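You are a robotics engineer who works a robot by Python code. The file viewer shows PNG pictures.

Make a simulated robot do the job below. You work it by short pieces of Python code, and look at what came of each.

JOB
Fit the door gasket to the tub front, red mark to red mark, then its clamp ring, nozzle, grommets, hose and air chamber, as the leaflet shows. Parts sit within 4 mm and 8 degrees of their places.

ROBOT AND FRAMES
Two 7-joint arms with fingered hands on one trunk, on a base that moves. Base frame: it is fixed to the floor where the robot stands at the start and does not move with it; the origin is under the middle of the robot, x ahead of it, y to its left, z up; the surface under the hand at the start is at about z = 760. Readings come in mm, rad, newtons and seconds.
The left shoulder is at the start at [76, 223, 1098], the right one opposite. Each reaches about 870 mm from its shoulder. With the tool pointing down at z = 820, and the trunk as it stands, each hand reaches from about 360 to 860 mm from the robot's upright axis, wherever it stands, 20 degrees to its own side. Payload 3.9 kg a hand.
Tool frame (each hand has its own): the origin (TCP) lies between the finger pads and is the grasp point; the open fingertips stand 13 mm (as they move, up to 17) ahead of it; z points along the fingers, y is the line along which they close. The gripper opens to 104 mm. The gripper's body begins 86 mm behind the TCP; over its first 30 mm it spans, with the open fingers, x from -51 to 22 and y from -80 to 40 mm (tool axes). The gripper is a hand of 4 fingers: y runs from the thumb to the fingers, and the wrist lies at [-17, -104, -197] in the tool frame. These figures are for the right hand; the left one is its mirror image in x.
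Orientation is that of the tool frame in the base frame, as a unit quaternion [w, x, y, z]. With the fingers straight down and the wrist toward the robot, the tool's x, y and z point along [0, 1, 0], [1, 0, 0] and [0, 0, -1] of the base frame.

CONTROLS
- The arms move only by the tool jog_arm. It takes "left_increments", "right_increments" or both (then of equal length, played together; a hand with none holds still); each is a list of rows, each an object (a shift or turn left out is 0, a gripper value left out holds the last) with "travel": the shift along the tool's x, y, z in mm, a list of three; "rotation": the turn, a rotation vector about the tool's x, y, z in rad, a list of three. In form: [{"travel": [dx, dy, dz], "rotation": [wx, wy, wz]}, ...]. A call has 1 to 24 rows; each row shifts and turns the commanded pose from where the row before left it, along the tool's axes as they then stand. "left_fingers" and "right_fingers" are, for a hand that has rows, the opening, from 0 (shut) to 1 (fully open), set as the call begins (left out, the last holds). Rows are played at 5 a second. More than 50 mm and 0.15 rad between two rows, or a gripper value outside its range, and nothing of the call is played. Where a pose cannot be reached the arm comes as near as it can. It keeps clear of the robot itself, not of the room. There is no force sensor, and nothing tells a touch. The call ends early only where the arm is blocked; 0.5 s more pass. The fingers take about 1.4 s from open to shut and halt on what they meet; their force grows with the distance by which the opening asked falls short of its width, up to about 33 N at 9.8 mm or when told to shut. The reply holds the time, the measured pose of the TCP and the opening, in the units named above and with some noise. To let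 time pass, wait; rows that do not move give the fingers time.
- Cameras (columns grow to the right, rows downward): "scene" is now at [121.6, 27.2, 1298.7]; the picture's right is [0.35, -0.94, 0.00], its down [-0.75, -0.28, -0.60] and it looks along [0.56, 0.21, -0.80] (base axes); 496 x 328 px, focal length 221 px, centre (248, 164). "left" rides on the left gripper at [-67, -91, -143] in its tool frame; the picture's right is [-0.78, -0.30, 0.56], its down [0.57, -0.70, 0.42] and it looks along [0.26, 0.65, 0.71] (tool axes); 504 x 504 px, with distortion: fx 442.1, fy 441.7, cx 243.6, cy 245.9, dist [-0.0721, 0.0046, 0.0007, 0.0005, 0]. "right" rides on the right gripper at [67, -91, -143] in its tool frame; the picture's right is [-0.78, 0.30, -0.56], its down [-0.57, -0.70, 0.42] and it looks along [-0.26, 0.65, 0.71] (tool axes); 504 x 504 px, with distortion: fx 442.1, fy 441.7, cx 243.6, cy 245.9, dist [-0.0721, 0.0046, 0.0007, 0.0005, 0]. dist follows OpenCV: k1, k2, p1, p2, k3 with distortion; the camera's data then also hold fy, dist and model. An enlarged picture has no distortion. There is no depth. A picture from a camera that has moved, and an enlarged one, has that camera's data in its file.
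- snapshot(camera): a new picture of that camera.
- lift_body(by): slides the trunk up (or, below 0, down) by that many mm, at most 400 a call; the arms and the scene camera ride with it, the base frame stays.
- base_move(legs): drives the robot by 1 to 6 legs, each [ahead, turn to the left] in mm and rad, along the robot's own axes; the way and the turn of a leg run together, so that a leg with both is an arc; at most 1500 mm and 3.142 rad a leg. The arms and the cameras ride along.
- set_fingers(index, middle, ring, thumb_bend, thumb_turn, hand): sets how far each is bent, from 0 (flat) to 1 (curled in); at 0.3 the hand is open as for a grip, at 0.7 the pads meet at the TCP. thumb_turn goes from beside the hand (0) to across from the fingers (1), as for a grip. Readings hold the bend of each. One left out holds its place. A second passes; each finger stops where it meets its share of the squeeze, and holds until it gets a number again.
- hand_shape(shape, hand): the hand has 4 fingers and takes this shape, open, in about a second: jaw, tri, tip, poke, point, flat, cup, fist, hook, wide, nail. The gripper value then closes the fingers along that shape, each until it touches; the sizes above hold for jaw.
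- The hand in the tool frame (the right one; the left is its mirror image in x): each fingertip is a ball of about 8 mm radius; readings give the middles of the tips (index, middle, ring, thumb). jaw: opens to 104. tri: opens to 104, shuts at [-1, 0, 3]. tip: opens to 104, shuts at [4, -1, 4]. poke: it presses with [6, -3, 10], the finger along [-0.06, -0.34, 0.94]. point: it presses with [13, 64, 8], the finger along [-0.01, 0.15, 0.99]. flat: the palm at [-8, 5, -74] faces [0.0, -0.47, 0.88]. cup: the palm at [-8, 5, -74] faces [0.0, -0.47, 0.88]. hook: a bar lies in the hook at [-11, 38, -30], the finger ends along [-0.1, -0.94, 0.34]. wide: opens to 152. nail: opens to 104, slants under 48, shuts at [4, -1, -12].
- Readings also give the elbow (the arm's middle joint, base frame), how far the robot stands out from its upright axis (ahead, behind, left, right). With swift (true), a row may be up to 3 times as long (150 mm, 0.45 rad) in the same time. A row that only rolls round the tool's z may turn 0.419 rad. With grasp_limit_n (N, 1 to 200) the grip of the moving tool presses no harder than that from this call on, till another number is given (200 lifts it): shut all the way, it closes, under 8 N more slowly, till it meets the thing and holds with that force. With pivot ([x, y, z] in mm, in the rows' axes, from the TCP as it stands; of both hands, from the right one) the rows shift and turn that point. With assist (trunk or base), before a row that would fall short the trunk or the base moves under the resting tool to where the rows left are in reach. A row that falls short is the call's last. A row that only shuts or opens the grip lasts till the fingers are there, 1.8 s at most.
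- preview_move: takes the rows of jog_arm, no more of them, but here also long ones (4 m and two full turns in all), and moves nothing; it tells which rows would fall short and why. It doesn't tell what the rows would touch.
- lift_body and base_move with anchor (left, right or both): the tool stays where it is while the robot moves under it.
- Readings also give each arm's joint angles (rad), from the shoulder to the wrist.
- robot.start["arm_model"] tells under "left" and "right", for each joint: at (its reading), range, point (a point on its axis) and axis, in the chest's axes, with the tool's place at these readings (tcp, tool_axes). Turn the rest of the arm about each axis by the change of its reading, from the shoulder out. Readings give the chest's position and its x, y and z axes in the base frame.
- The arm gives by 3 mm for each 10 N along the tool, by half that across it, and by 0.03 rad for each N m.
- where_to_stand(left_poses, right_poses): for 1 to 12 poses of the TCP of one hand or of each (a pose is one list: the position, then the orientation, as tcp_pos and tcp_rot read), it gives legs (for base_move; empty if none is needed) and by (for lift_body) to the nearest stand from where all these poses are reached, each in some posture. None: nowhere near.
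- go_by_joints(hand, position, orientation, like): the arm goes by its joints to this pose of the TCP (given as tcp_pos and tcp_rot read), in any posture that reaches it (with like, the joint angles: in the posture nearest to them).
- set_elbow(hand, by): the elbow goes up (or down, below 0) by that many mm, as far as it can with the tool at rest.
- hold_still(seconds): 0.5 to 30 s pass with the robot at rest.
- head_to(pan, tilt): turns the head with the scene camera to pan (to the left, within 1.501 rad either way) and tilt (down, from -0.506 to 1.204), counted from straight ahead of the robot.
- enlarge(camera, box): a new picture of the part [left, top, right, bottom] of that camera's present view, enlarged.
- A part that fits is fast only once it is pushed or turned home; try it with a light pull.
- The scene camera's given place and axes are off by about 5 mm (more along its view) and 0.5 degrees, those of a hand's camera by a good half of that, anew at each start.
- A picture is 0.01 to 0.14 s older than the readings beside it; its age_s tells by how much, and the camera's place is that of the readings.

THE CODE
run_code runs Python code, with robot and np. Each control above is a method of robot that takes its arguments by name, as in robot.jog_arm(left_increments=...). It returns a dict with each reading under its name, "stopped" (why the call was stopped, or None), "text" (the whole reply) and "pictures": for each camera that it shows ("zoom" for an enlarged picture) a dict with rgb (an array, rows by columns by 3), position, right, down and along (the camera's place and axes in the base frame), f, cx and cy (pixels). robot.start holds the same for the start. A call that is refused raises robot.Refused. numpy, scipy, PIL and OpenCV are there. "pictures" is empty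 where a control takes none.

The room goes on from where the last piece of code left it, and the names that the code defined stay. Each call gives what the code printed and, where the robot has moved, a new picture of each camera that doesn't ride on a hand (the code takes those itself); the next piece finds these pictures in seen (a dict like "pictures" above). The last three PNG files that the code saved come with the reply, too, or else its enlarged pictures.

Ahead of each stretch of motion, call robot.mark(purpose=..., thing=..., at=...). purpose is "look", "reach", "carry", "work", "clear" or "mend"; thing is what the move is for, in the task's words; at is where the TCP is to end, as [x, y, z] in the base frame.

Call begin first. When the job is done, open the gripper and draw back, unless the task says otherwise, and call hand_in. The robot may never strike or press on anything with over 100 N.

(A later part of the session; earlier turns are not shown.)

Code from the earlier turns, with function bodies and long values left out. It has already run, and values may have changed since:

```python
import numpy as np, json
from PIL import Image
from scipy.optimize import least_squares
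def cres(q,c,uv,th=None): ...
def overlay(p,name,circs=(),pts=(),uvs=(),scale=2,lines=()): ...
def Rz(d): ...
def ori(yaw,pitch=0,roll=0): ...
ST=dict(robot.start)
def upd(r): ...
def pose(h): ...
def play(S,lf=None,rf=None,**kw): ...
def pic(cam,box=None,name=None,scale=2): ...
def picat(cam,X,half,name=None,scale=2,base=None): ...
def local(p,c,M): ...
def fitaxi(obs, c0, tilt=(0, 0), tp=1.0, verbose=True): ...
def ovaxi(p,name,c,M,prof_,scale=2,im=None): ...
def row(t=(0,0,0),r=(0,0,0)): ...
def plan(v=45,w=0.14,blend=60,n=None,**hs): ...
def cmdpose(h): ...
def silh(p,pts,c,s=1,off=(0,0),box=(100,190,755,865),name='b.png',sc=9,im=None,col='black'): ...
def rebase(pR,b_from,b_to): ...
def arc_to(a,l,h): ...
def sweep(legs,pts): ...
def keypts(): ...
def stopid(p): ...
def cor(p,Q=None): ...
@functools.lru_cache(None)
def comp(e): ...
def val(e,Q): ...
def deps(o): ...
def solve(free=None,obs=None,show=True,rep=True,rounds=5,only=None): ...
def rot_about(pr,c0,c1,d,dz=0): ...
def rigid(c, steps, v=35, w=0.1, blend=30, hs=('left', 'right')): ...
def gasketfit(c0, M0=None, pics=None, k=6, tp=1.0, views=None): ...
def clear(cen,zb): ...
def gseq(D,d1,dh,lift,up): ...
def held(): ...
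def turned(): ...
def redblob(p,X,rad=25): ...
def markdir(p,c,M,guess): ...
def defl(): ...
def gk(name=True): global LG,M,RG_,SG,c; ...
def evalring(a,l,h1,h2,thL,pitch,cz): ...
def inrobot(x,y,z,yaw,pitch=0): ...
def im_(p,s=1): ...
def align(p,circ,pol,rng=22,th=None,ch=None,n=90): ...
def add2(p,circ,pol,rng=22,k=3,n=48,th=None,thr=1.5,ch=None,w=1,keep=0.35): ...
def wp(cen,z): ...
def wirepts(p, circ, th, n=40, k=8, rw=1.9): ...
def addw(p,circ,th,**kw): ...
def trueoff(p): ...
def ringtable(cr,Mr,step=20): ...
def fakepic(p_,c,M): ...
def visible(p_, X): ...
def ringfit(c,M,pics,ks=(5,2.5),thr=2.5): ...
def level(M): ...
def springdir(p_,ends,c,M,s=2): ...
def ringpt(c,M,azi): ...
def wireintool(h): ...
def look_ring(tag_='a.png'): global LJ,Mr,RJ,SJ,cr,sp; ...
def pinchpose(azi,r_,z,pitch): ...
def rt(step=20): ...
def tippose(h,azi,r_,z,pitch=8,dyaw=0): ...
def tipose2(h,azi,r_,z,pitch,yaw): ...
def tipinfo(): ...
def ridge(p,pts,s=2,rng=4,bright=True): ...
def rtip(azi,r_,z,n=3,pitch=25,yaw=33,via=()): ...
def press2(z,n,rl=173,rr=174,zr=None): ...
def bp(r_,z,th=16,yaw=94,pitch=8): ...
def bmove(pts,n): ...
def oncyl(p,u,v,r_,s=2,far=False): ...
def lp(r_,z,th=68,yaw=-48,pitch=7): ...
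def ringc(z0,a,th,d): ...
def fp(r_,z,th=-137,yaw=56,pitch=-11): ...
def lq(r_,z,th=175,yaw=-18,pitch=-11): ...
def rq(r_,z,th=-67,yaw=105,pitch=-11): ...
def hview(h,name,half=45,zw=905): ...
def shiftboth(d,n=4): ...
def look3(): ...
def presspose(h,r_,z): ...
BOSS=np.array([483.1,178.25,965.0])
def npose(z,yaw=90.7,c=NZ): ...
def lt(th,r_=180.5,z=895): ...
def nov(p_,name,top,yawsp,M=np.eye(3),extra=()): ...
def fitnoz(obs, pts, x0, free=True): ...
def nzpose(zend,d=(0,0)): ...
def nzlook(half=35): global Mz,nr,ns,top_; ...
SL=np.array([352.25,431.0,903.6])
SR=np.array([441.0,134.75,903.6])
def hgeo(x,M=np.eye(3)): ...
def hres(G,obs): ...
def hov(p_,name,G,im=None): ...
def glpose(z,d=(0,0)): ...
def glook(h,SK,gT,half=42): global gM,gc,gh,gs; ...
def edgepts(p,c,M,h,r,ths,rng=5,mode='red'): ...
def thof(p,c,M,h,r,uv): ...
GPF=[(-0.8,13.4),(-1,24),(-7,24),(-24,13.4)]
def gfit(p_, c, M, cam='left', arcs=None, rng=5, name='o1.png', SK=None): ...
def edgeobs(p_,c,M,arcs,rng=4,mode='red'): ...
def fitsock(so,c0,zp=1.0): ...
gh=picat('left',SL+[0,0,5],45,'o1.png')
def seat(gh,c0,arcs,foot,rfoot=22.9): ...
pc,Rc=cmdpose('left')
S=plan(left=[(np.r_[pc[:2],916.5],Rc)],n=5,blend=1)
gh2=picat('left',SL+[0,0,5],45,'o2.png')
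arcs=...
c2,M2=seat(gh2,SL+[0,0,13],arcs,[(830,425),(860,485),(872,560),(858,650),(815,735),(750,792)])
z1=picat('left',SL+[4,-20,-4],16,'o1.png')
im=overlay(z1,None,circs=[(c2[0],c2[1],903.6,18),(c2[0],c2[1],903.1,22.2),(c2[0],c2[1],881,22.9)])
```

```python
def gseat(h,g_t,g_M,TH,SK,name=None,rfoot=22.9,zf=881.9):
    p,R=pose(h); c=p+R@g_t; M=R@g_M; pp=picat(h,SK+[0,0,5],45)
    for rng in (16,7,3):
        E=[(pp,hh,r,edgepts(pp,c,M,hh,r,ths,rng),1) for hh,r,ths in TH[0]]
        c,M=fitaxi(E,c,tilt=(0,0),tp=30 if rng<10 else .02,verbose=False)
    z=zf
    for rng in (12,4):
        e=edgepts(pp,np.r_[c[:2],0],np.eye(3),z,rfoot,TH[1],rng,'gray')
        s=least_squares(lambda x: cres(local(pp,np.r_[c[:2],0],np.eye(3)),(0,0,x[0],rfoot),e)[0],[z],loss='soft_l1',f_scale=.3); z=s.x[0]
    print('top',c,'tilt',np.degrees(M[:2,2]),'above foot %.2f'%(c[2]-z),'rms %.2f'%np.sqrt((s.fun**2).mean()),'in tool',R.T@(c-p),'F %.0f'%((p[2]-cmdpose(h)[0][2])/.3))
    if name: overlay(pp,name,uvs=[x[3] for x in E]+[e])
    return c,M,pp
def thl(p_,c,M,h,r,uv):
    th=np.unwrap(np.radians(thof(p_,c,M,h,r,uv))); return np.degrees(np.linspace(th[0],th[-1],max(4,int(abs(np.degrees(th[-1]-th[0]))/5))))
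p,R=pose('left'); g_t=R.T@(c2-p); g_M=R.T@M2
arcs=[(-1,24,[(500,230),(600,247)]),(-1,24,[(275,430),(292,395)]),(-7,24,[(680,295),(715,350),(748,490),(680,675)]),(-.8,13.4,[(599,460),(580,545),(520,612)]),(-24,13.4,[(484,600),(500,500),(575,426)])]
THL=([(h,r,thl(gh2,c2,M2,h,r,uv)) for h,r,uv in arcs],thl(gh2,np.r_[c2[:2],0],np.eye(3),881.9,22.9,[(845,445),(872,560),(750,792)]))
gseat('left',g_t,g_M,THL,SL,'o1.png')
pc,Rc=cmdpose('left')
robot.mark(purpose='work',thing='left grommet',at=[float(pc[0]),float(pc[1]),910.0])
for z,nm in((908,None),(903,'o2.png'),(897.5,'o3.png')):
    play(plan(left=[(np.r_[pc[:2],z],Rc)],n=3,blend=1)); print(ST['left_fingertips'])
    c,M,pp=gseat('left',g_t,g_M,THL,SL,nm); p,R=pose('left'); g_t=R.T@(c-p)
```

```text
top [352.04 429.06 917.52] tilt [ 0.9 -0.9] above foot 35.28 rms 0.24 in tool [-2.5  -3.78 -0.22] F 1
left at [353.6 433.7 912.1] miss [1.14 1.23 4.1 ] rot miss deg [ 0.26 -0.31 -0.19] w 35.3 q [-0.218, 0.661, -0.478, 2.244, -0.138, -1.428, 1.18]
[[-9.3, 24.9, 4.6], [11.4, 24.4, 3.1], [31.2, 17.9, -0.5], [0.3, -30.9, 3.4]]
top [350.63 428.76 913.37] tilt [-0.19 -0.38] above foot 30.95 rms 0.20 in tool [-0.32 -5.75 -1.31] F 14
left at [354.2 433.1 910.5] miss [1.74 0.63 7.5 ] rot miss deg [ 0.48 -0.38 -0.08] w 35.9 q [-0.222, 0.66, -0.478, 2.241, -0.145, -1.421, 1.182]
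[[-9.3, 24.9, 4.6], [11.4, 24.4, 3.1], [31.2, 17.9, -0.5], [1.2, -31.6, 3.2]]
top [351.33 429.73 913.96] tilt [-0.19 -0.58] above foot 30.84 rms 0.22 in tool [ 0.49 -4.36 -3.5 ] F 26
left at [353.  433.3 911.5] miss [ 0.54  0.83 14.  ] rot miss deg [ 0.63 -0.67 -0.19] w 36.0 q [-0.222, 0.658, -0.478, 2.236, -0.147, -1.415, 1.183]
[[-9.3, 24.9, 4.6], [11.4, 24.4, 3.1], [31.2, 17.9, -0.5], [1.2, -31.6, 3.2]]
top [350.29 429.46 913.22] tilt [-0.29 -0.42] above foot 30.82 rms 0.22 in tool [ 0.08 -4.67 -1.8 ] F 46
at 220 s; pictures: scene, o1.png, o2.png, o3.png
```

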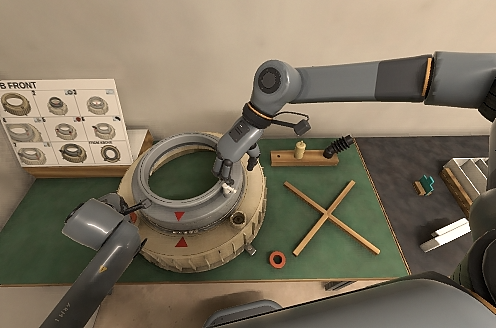

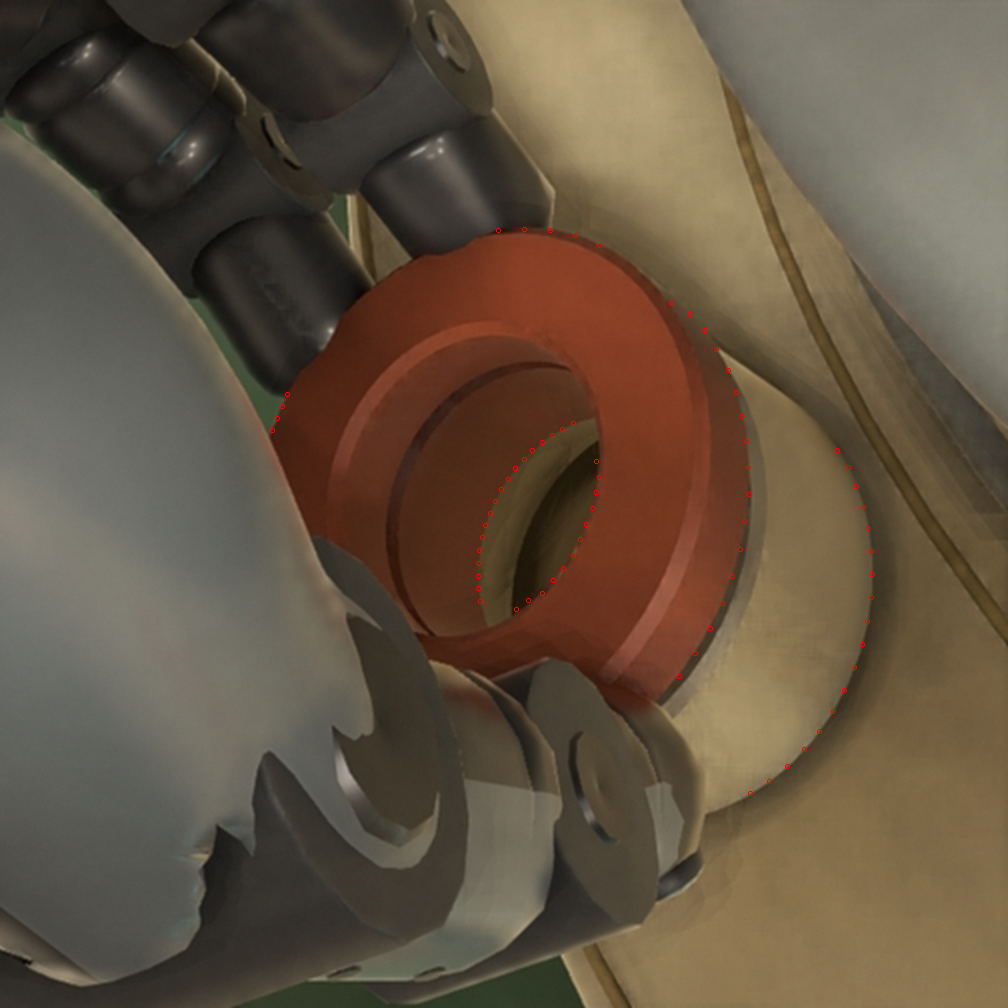

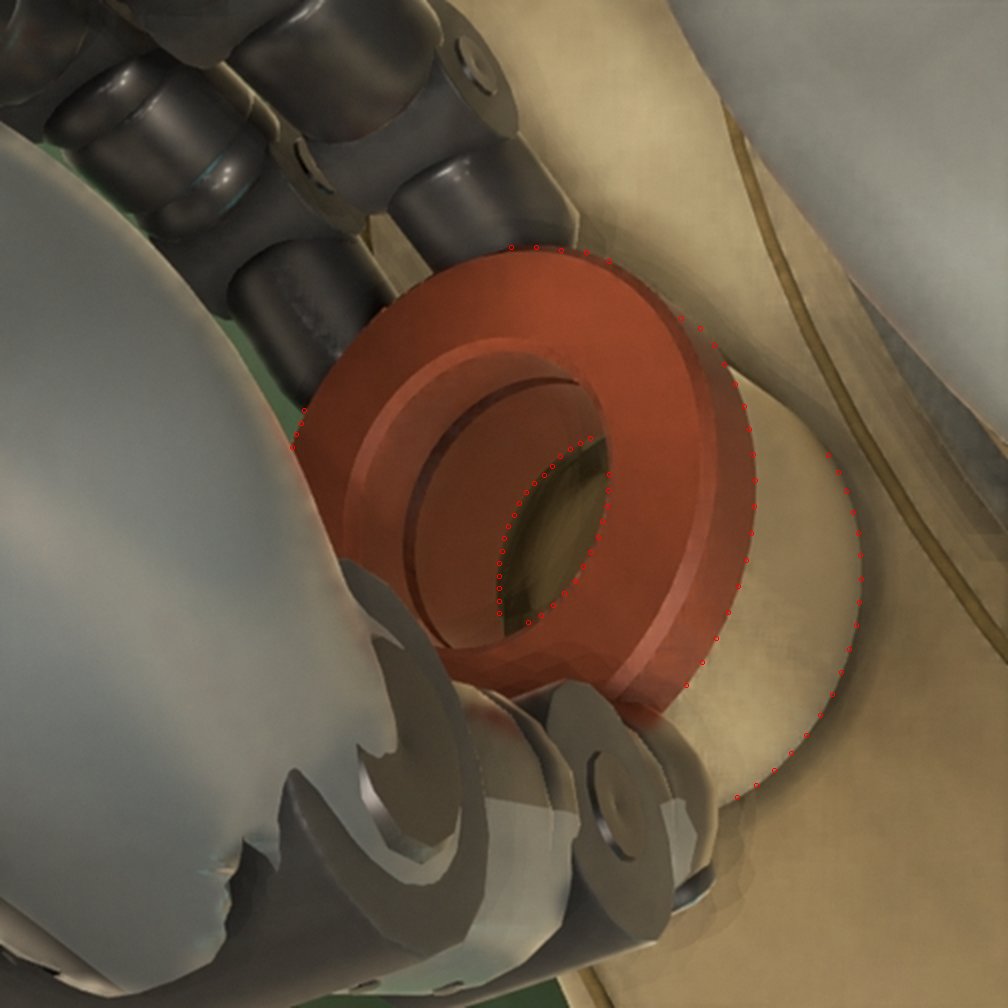

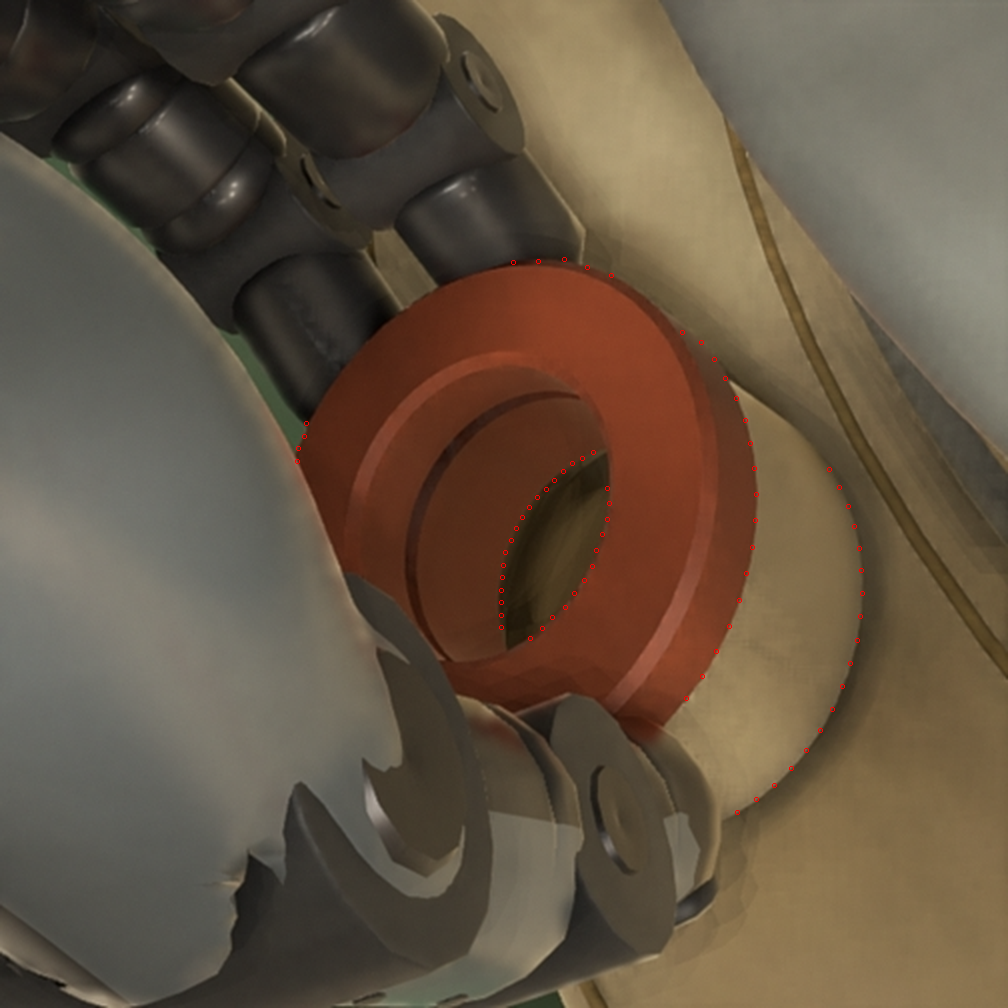

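```python
play(plan(left=[(np.r_[pc[:2],913.6],Rc)],n=5,blend=1)); print(ST['left_fingertips']); defl()
c,M,pp=gseat('left',g_t,g_M,THL,SL,'o1.png')
```

```text
left at [352.  431.7 913.9] miss [-0.46 -0.77  0.3 ] rot miss deg [ 0.22 -0.06 -0.33] w 34.4 q [-0.225, 0.66, -0.473, 2.255, -0.133, -1.436, 1.171]
[[-9.3, 24.9, 4.6], [9.8, 24.8, 3.6], [31.2, 17.9, -0.5], [1.2, -31.6, 3.2]]
left meas-cmd [-0.3  -1.11  0.02] rot [ 0.21 -0.07 -0.34] z 913.9 tips [ 24.9   4.6  24.8   3.6  17.9  -0.5 -31.6   3.2]
right meas-cmd [ 2.51 -1.39  0.51] rot [ 0.09 -0.01  0.1 ] z 1052.6 tips [ 29.3   4.6  28.    4.   -7.3 -54.8 -29.5   2.9]
top [350.75 430.18 913.69] tilt [-0.36  0.76] above foot 31.80 rms 0.18 in tool [ 0.17 -1.96  0.2 ] F 0
at 222 s; pictures: scene, o1.png
```

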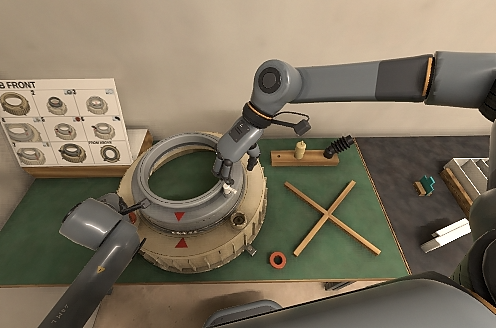

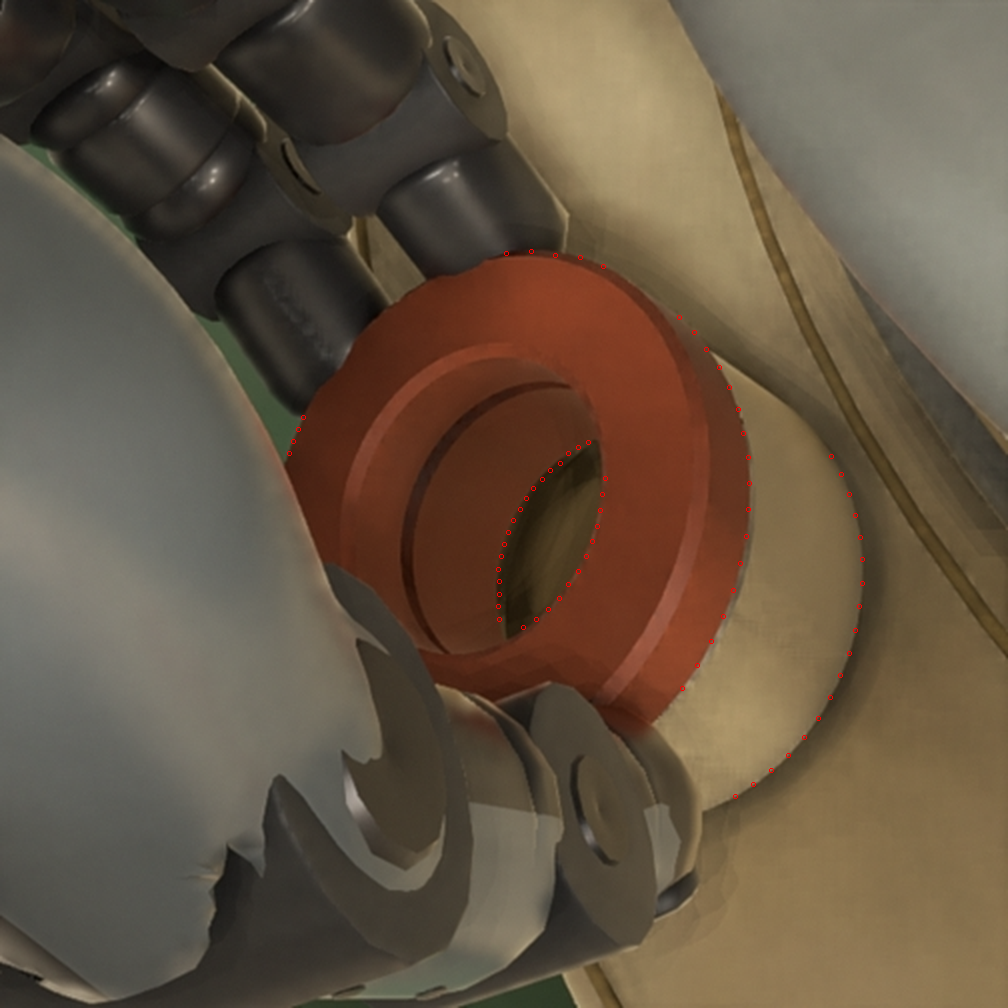

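```python
a=pic('scene',[0,75,66,119],'o1.png'); b=pic('scene',[60,75,126,119],'o2.png'); c_=pic('scene',[0,112,135,175],'o3.png')
```

```text
at 222 s; pictures: o1.png, o2.png, o3.png
```

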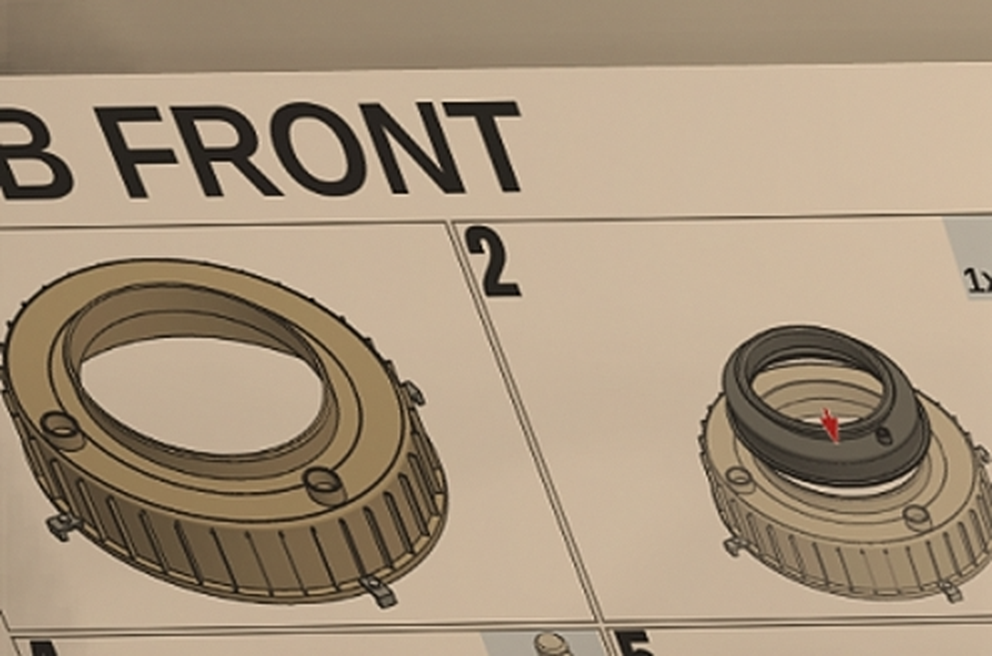

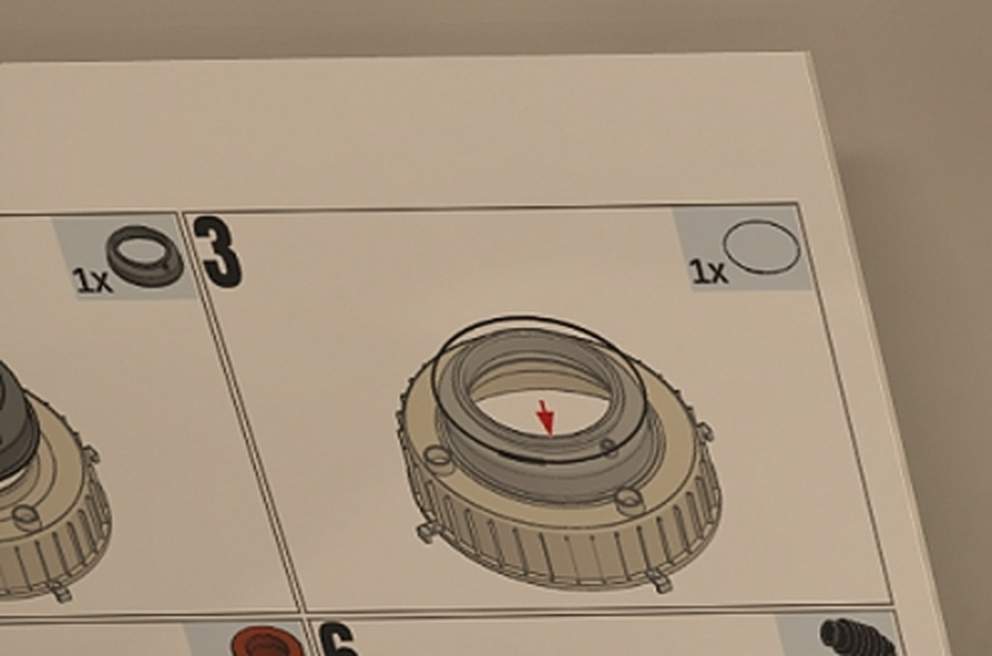

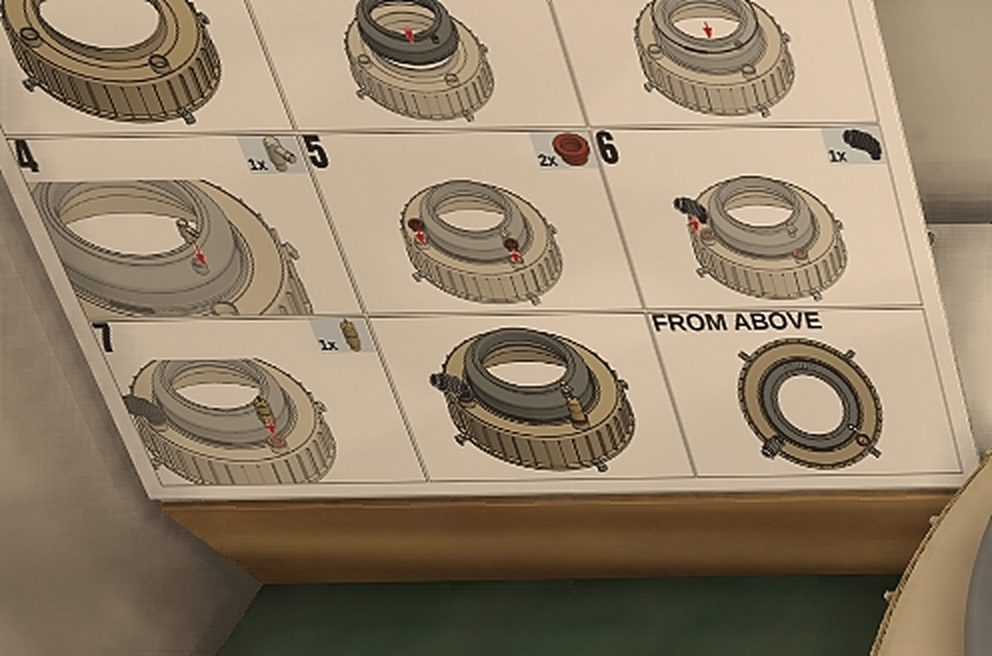

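```python
pc,Rc=cmdpose('left')
p,R=pose('left'); cS=c.copy()
robot.mark(purpose='work',thing='left grommet',at=[351.0,430.5,928.0])
p1=np.r_[pc[:2]+(Rc@np.array([0,-2.5,0]))[:2],928.0]
S=plan(left=[(pc+[0,0,6],Rc),(p1,Rc)],n=3,blend=4); S['left']=[S['left'][0]]*2+S['left']
play(S,lf=0.5); print(ST['left_fingertips'])
p,R=pose('left'); g_t=R.T@(np.array([351.3,430.3,912.0])-p)
c,M,pp=gseat('left',g_t,R.T,THL,SL,'o1.png')
```

```text
left at [352.6 431.  927.5] miss [ 1.7   0.26 -0.5 ] rot miss deg [ 0.21 -0.07 -0.2 ] w 51.8 q [-0.211, 0.674, -0.466, 2.297, -0.113, -1.482, 1.169]
[[-10.9, 33.5, 4.4], [10.6, 33.8, 4.6], [32.4, 33.3, -0.2], [0.2, -35.5, 2.8]]
top [350.65 429.63 913.3 ] tilt [-0.02 -0.27] above foot 30.82 rms 0.12 in tool [ 0.83 -2.29 14.2 ] F -2
at 224 s; pictures: scene, o1.png
```

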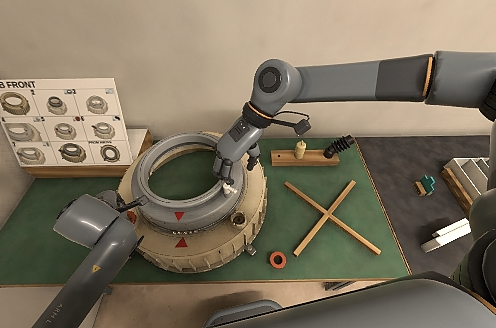

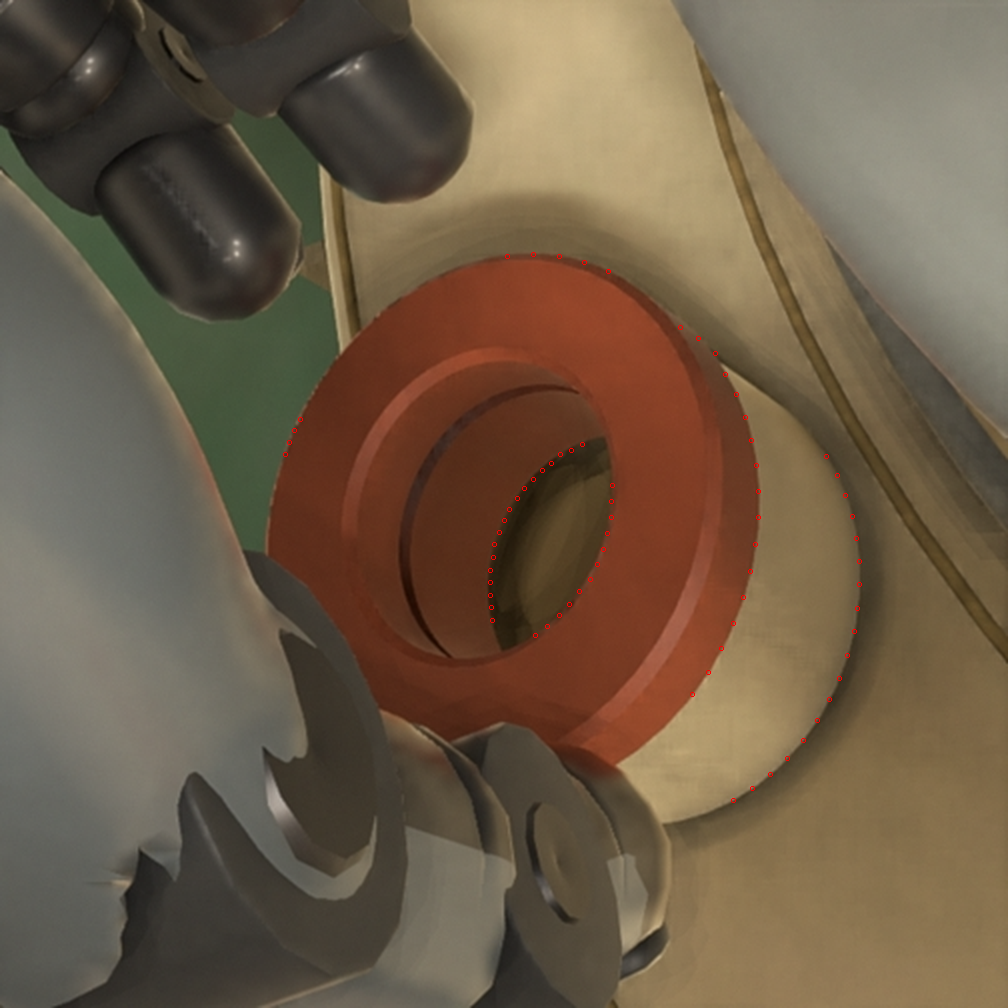

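```python
pc,Rc=cmdpose('left')
p1=pc+Rc@np.array([0.6,-2.0,-2.0])
robot.mark(purpose='work',thing='left grommet',at=[float(p1[0]),float(p1[1]),923.0])
S=plan(left=[(p1,Rc)],n=3); play(S,lf=0.18,grasp_limit_n=200); print(ST['left_fingertips'])
S=plan(left=[(np.r_[p1[:2],912.0],Rc)],n=6); play(S); print(ST['left_fingertips']); defl()
gh=picat('left',SL+[0,0,5],45,'o1.png'); gs=picat('scene',SL+[0,0,5],45,'o2.png')
```

```text
left at [349.1 428.7 929. ] miss [-0.13 -0.76 -1.07] rot miss deg [ 0.22 -0.07 -0.19] w 17.8 q [-0.22, 0.675, -0.466, 2.309, -0.117, -1.485, 1.168]
[[-8.1, 16.6, 4.6], [11.7, 16.8, 3.7], [31.5, 17.3, -0.5], [0.5, -17.6, 3.0]]
left at [351.5 431.7 925.3] miss [ 2.27  2.24 13.3 ] rot miss deg [ 1.08 -1.17 -0.08] w 20.5 q [-0.229, 0.672, -0.469, 2.285, -0.147, -1.445, 1.18]
[[-7.9, 16.4, 2.9], [10.7, 16.0, 3.1], [31.3, 14.1, 1.0], [-0.1, -19.5, 3.0]]
left meas-cmd [ 2.52  2.5  13.13] rot [ 1.08 -1.17 -0.08] z 925.3 tips [ 16.4   2.9  16.    3.1  14.1   1.  -19.5   3. ]
right meas-cmd [ 0.31 -3.19  1.51] rot [ 0.13 -0.11  0.11] z 1053.6 tips [ 29.3   4.6  28.    4.   -7.3 -54.8 -29.5   2.9]
at 227 s; pictures: scene, o1.png, o2.png
```

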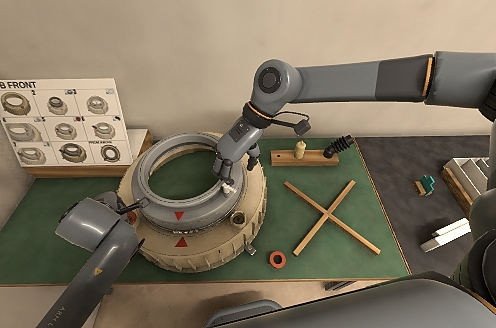

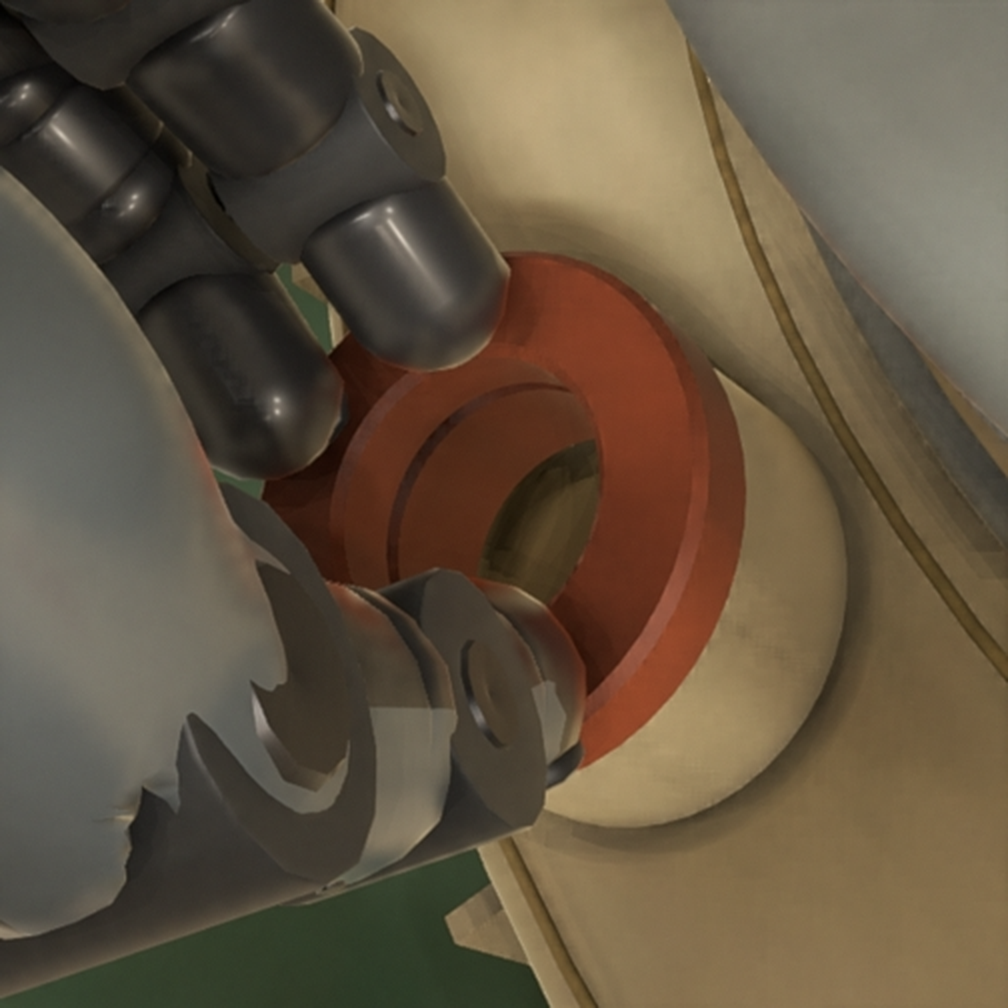

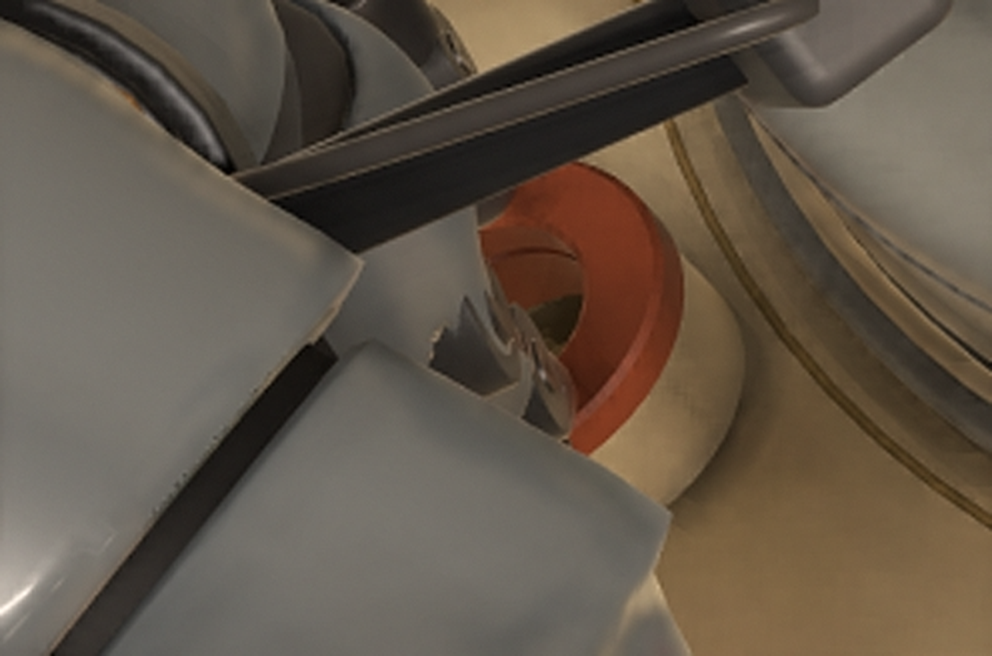

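```python
p,R=pose('left'); c0=np.array([350.65,429.63,913.3])
arcs=[(-1,24,[(520,252),(590,262)]),(-7,24,[(680,325),(740,450),(700,645),(600,752)]),(-.8,13.4,[(598,450),(590,530),(560,590)]),(-24,13.4,[(484,560),(520,480),(585,443)])]
obs=[(gh,h,r,uv,2) for h,r,uv in arcs]; c,M=fitaxi(obs,c0,tilt=(0,0),tp=.02)
TH2=([(h,r,thl(gh,c,M,h,r,uv)) for h,r,uv in arcs],THL[1])
gseat('left',R.T@(c-p),R.T,TH2,SL)
pc,Rc=cmdpose('left')
pg=np.array([351.9,432.3,912.6])
S=plan(left=[(np.r_[pc[:2],929.0],Rc)],n=3); play(S)
robot.mark(purpose='work',thing='left grommet',at=[float(x) for x in pg])
S=plan(left=[(np.r_[pg[:2],929.0],Rc),(pg,Rc)],n=4,blend=2); S['left']=[S['left'][0]]*2+S['left']; play(S,lf=0.56)
r=upd(robot.jog_arm(left_increments=[row()],left_fingers=0.36,grasp_limit_n=12)); print(ST['left_fingertips'])
p,R=pose('left'); c,M,pp=gseat('left',R.T@(c0-p),R.T,THL,SL,'o1.png'); g_t=R.T@(c-p)
play(plan(left=[(pg+[0,0,3.0],Rc)],n=2)); defl()
c,M,pp=gseat('left',g_t,R.T,THL,SL,'o2.png')
```

```text
centre [350.71 431.77 912.49] tilt deg x,y [-0.03 -0.06] rms 0.1
top [350.38 430.53 914.03] tilt [ 0.09 -0.45] above foot 30.63 rms 0.10 in tool [ 0.34 -1.9  11.22] F 44
left at [349.8 430.4 929.1] miss [0.82 1.2  0.1 ] rot miss deg [ 0.07 -0.14 -0.19] w 18.5 q [-0.22, 0.67, -0.459, 2.304, -0.113, -1.484, 1.161]
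left at [352.5 432.6 913.4] miss [0.6 0.3 0.8] rot miss deg [ 0.07 -0.14 -0.19] w 55.1 q [-0.222, 0.661, -0.473, 2.257, -0.133, -1.438, 1.173]
[[-8.7, 27.4, 4.7], [10.6, 27.3, 4.4], [31.2, 23.0, -0.4], [0.5, -28.6, 2.7]]
top [351.47 430.43 913.09] tilt [0.47 0.82] above foot 31.99 rms 0.22 in tool [-0.33 -0.71 -0.29] F 3
left at [351.9 431.6 916.3] miss [ 0.  -0.7  0.7] rot miss deg [ 0.07 -0.14 -0.19] w 40.1 q [-0.218, 0.66, -0.471, 2.264, -0.129, -1.45, 1.168]
left meas-cmd [-0.24 -0.64  0.01] rot [ 0.07 -0.14 -0.19] z 916.3 tips [ 27.4   4.7  27.3   4.4  23.   -0.4 -29.6   3.7]
right meas-cmd [ 1.61 -0.69  0.41] rot [ 0.09 -0.01  0.1 ] z 1052.5 tips [ 29.3   4.6  28.    4.   -7.3 -54.8 -29.5   2.9]
top [351.73 430.8  918.07] tilt [1.35 0.58] above foot 34.66 rms 0.33 in tool [-0.31 -0.75 -1.77] F 0
at 233 s; pictures: scene, o1.png, o2.png
```

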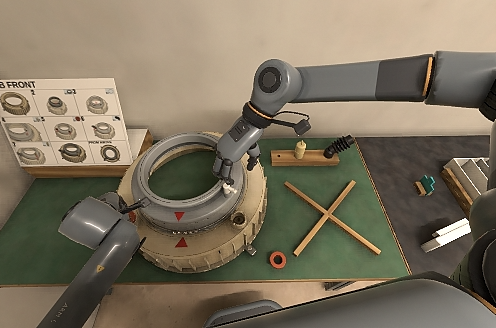

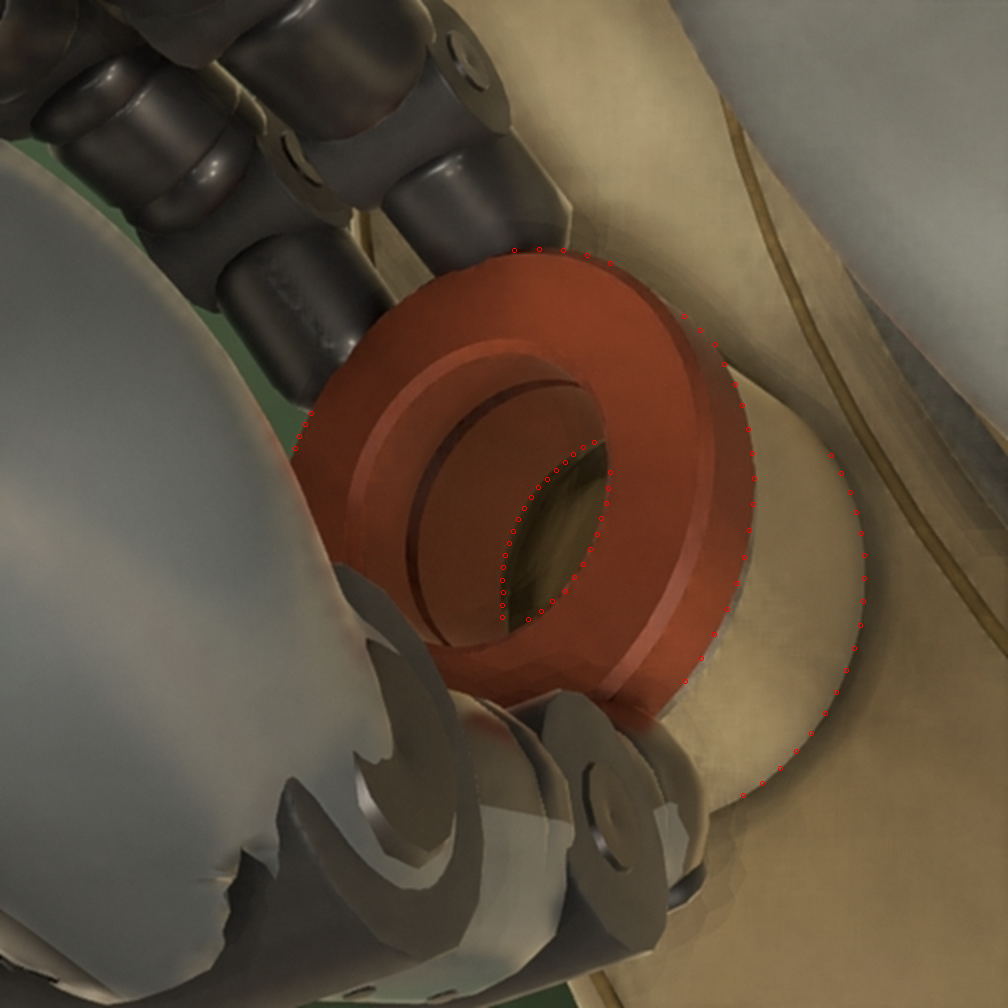

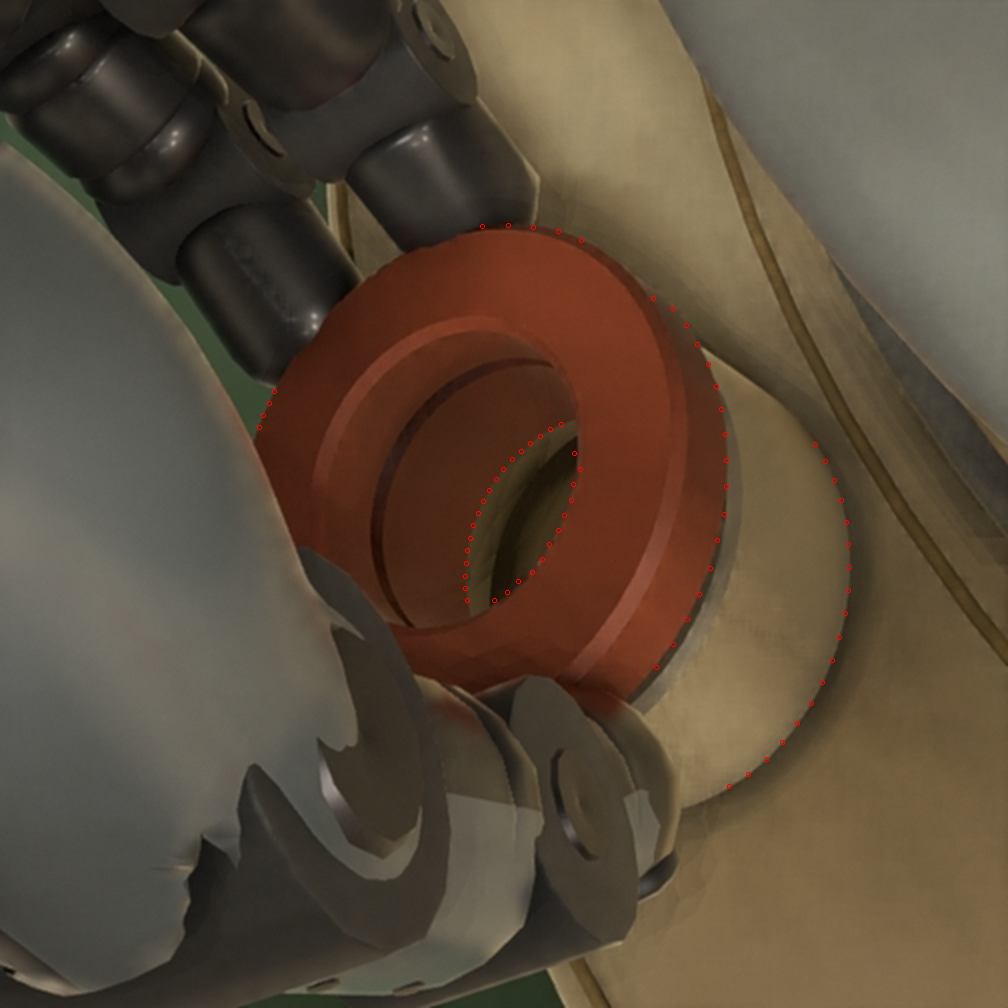

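```python
robot.mark(purpose='work',thing='left grommet',at=[float(pg[0]),float(pg[1]),911.0])
play(plan(left=[(np.r_[pg[:2],908.0],Rc)],n=3))
robot.mark(purpose='clear',thing='left grommet',at=[float(pg[0]),float(pg[1]),945.0])
S=plan(left=[(np.r_[pg[:2],945.0],Rc)],n=4); S['left']=[S['left'][0]]*2+S['left']; play(S,lf=0.55)
p,R=pose('left'); c,M,pp=gseat('left',R.T@(c0-p),R.T,THL,SL,'o1.png')
NZ=np.array([480,168,982.])
n0=picat('right',NZ,32,'o2.png'); n0s=picat('scene',NZ,32,'o3.png')
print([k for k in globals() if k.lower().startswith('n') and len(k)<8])
```

```text
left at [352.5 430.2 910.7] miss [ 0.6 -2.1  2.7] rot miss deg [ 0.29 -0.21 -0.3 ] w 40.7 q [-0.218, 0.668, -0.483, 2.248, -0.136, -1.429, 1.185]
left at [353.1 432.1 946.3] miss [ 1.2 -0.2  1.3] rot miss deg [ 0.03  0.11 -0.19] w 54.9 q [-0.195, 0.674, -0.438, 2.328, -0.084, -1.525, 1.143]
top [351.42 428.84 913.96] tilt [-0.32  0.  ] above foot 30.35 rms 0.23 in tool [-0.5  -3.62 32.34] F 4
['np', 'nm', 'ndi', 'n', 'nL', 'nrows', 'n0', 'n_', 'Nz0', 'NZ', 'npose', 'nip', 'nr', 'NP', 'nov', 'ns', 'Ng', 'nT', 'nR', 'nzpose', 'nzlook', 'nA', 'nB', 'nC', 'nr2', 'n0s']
at 237 s; pictures: scene, o1.png, o2.png, o3.png
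```

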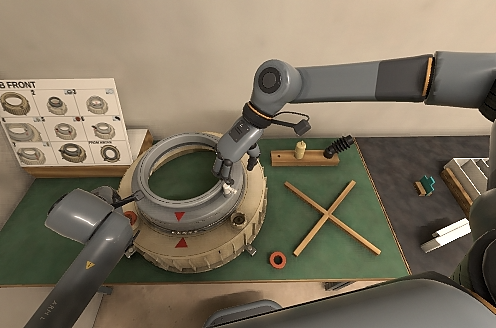

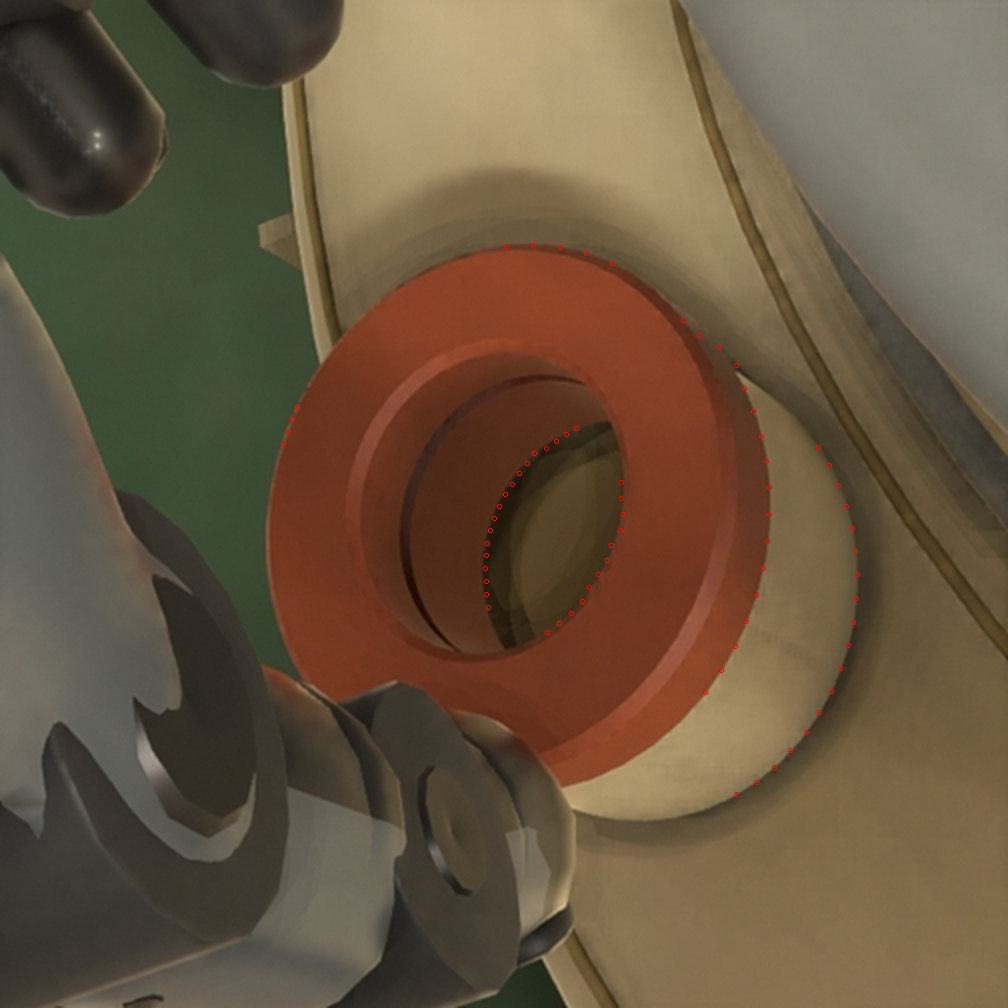

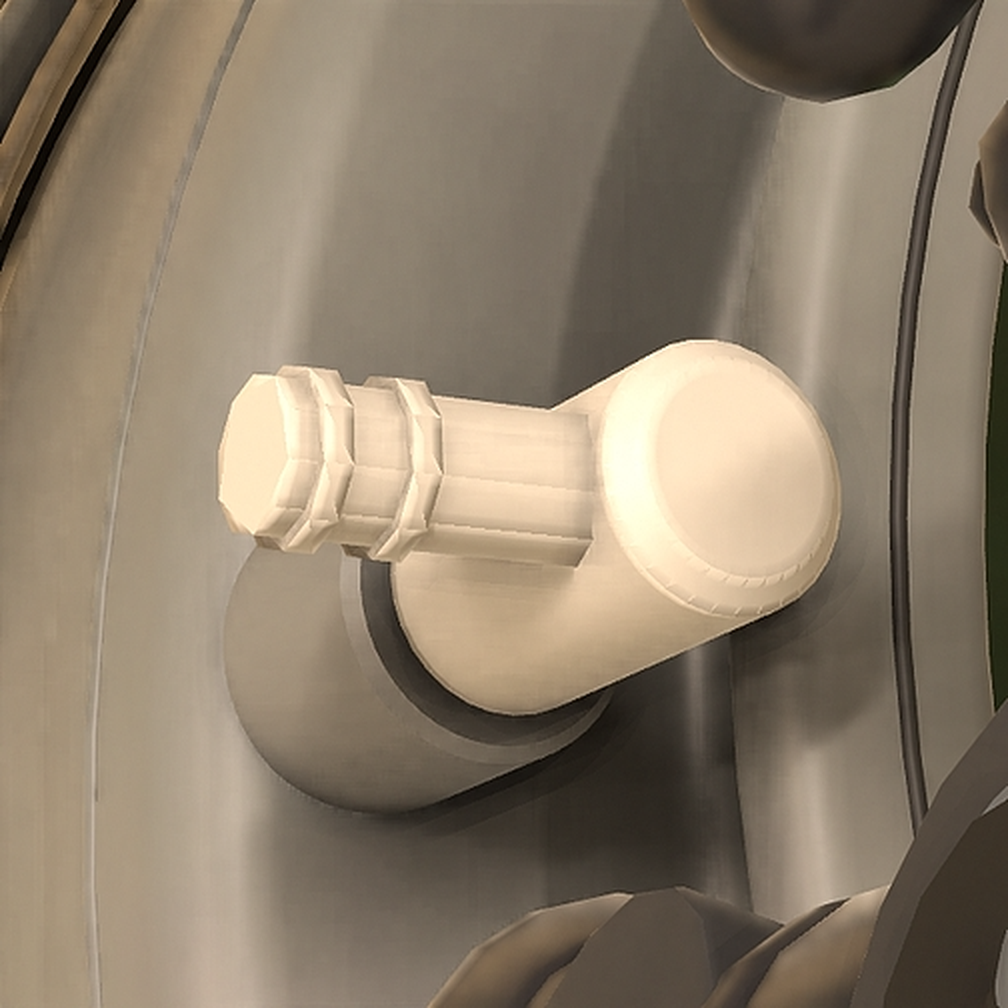

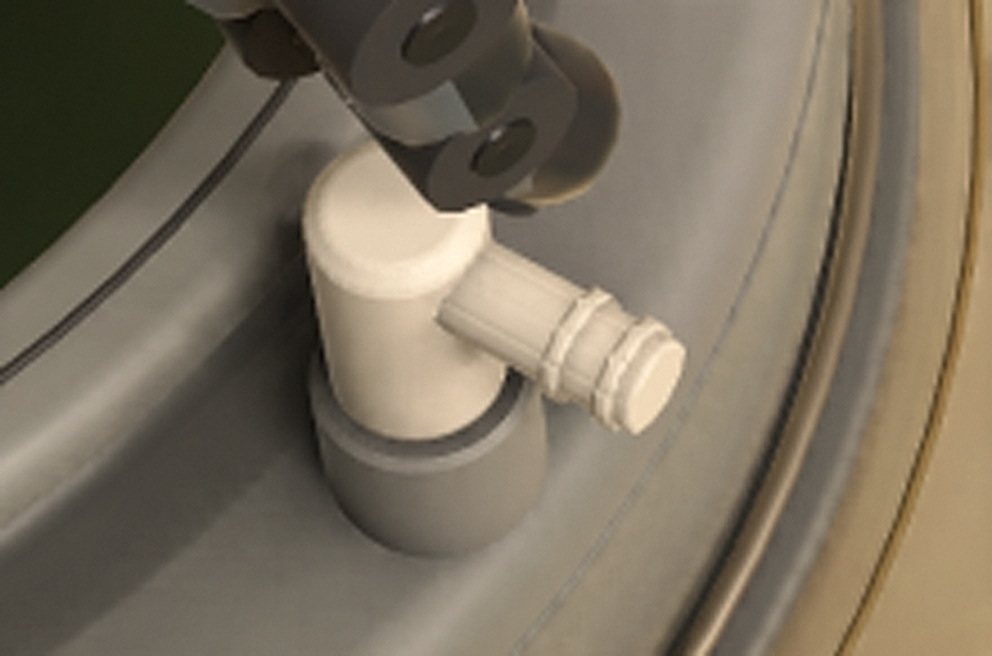

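```python
pn_=np.array([481.3,177.7,994.0]); Rn_=ori(144)
robot.mark(purpose='work',thing='nozzle',at=[float(x) for x in pn_])
S=plan(right=[(pn_+[0,0,22],Rn_),(pn_,Rn_)],v=16,blend=12); play(S,rf=0.3)
r=upd(robot.jog_arm(right_increments=[row()],right_fingers=0.0,grasp_limit_n=14)); print(ST['right_fingertips'],pose('right')[0])
nA=picat('right',BOSS+[0,0,12],30,'o1.png'); nAs=picat('scene',BOSS+[0,0,12],30)
Rn2=ori(141); ctr=np.r_[BOSS[:2],994.0]; pn2=ctr+Rz(-3)@(pn_-ctr)+[0,0,3.0]
play(plan(right=[(pn2,Rn2)],n=3)); defl()
nB=picat('right',BOSS+[0,0,12],30,'o2.png'); nBs=picat('scene',BOSS+[0,0,12],30)
Image.fromarray(np.vstack([nAs['rgb'],nBs['rgb']])).resize((744,984),Image.LANCZOS).save('o3.png')
```

```text
right at [482.6 177.5 994.2] miss [ 1.3 -0.2  0.2] rot miss deg [ 0.05 -0.1  -0.41] w 30.9 q [1.276, 0.972, -1.552, 1.676, -0.956, 0.955, 1.735]
[[8.2, 11.6, 4.4], [-11.6, 10.3, 4.1], [-29.9, -7.1, -55.3], [0.3, -14.6, 2.7]] [482.6 177.6 994.2]
right at [482.3 177.1 997.3] miss [ 1.03 -0.69  0.3 ] rot miss deg [-0.05 -0.15  0.18] w 9.7 q [1.281, 0.991, -1.552, 1.7, -0.963, 0.927, 1.782]
left meas-cmd [ 1.3  -0.47  1.22] rot [ 0.03  0.11 -0.19] z 946.3 tips [ 36.1   4.   36.1   2.8  37.5   0.2 -38.1   3.6]
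right meas-cmd [ 1.35 -0.85 -0.07] rot [-0.08 -0.17  0.18] z 997.3 tips [ 11.6   4.4  10.3   4.1  -7.1 -62.1 -13.6   2.9]
at 241 s; pictures: scene, o1.png, o2.png, o3.png
```

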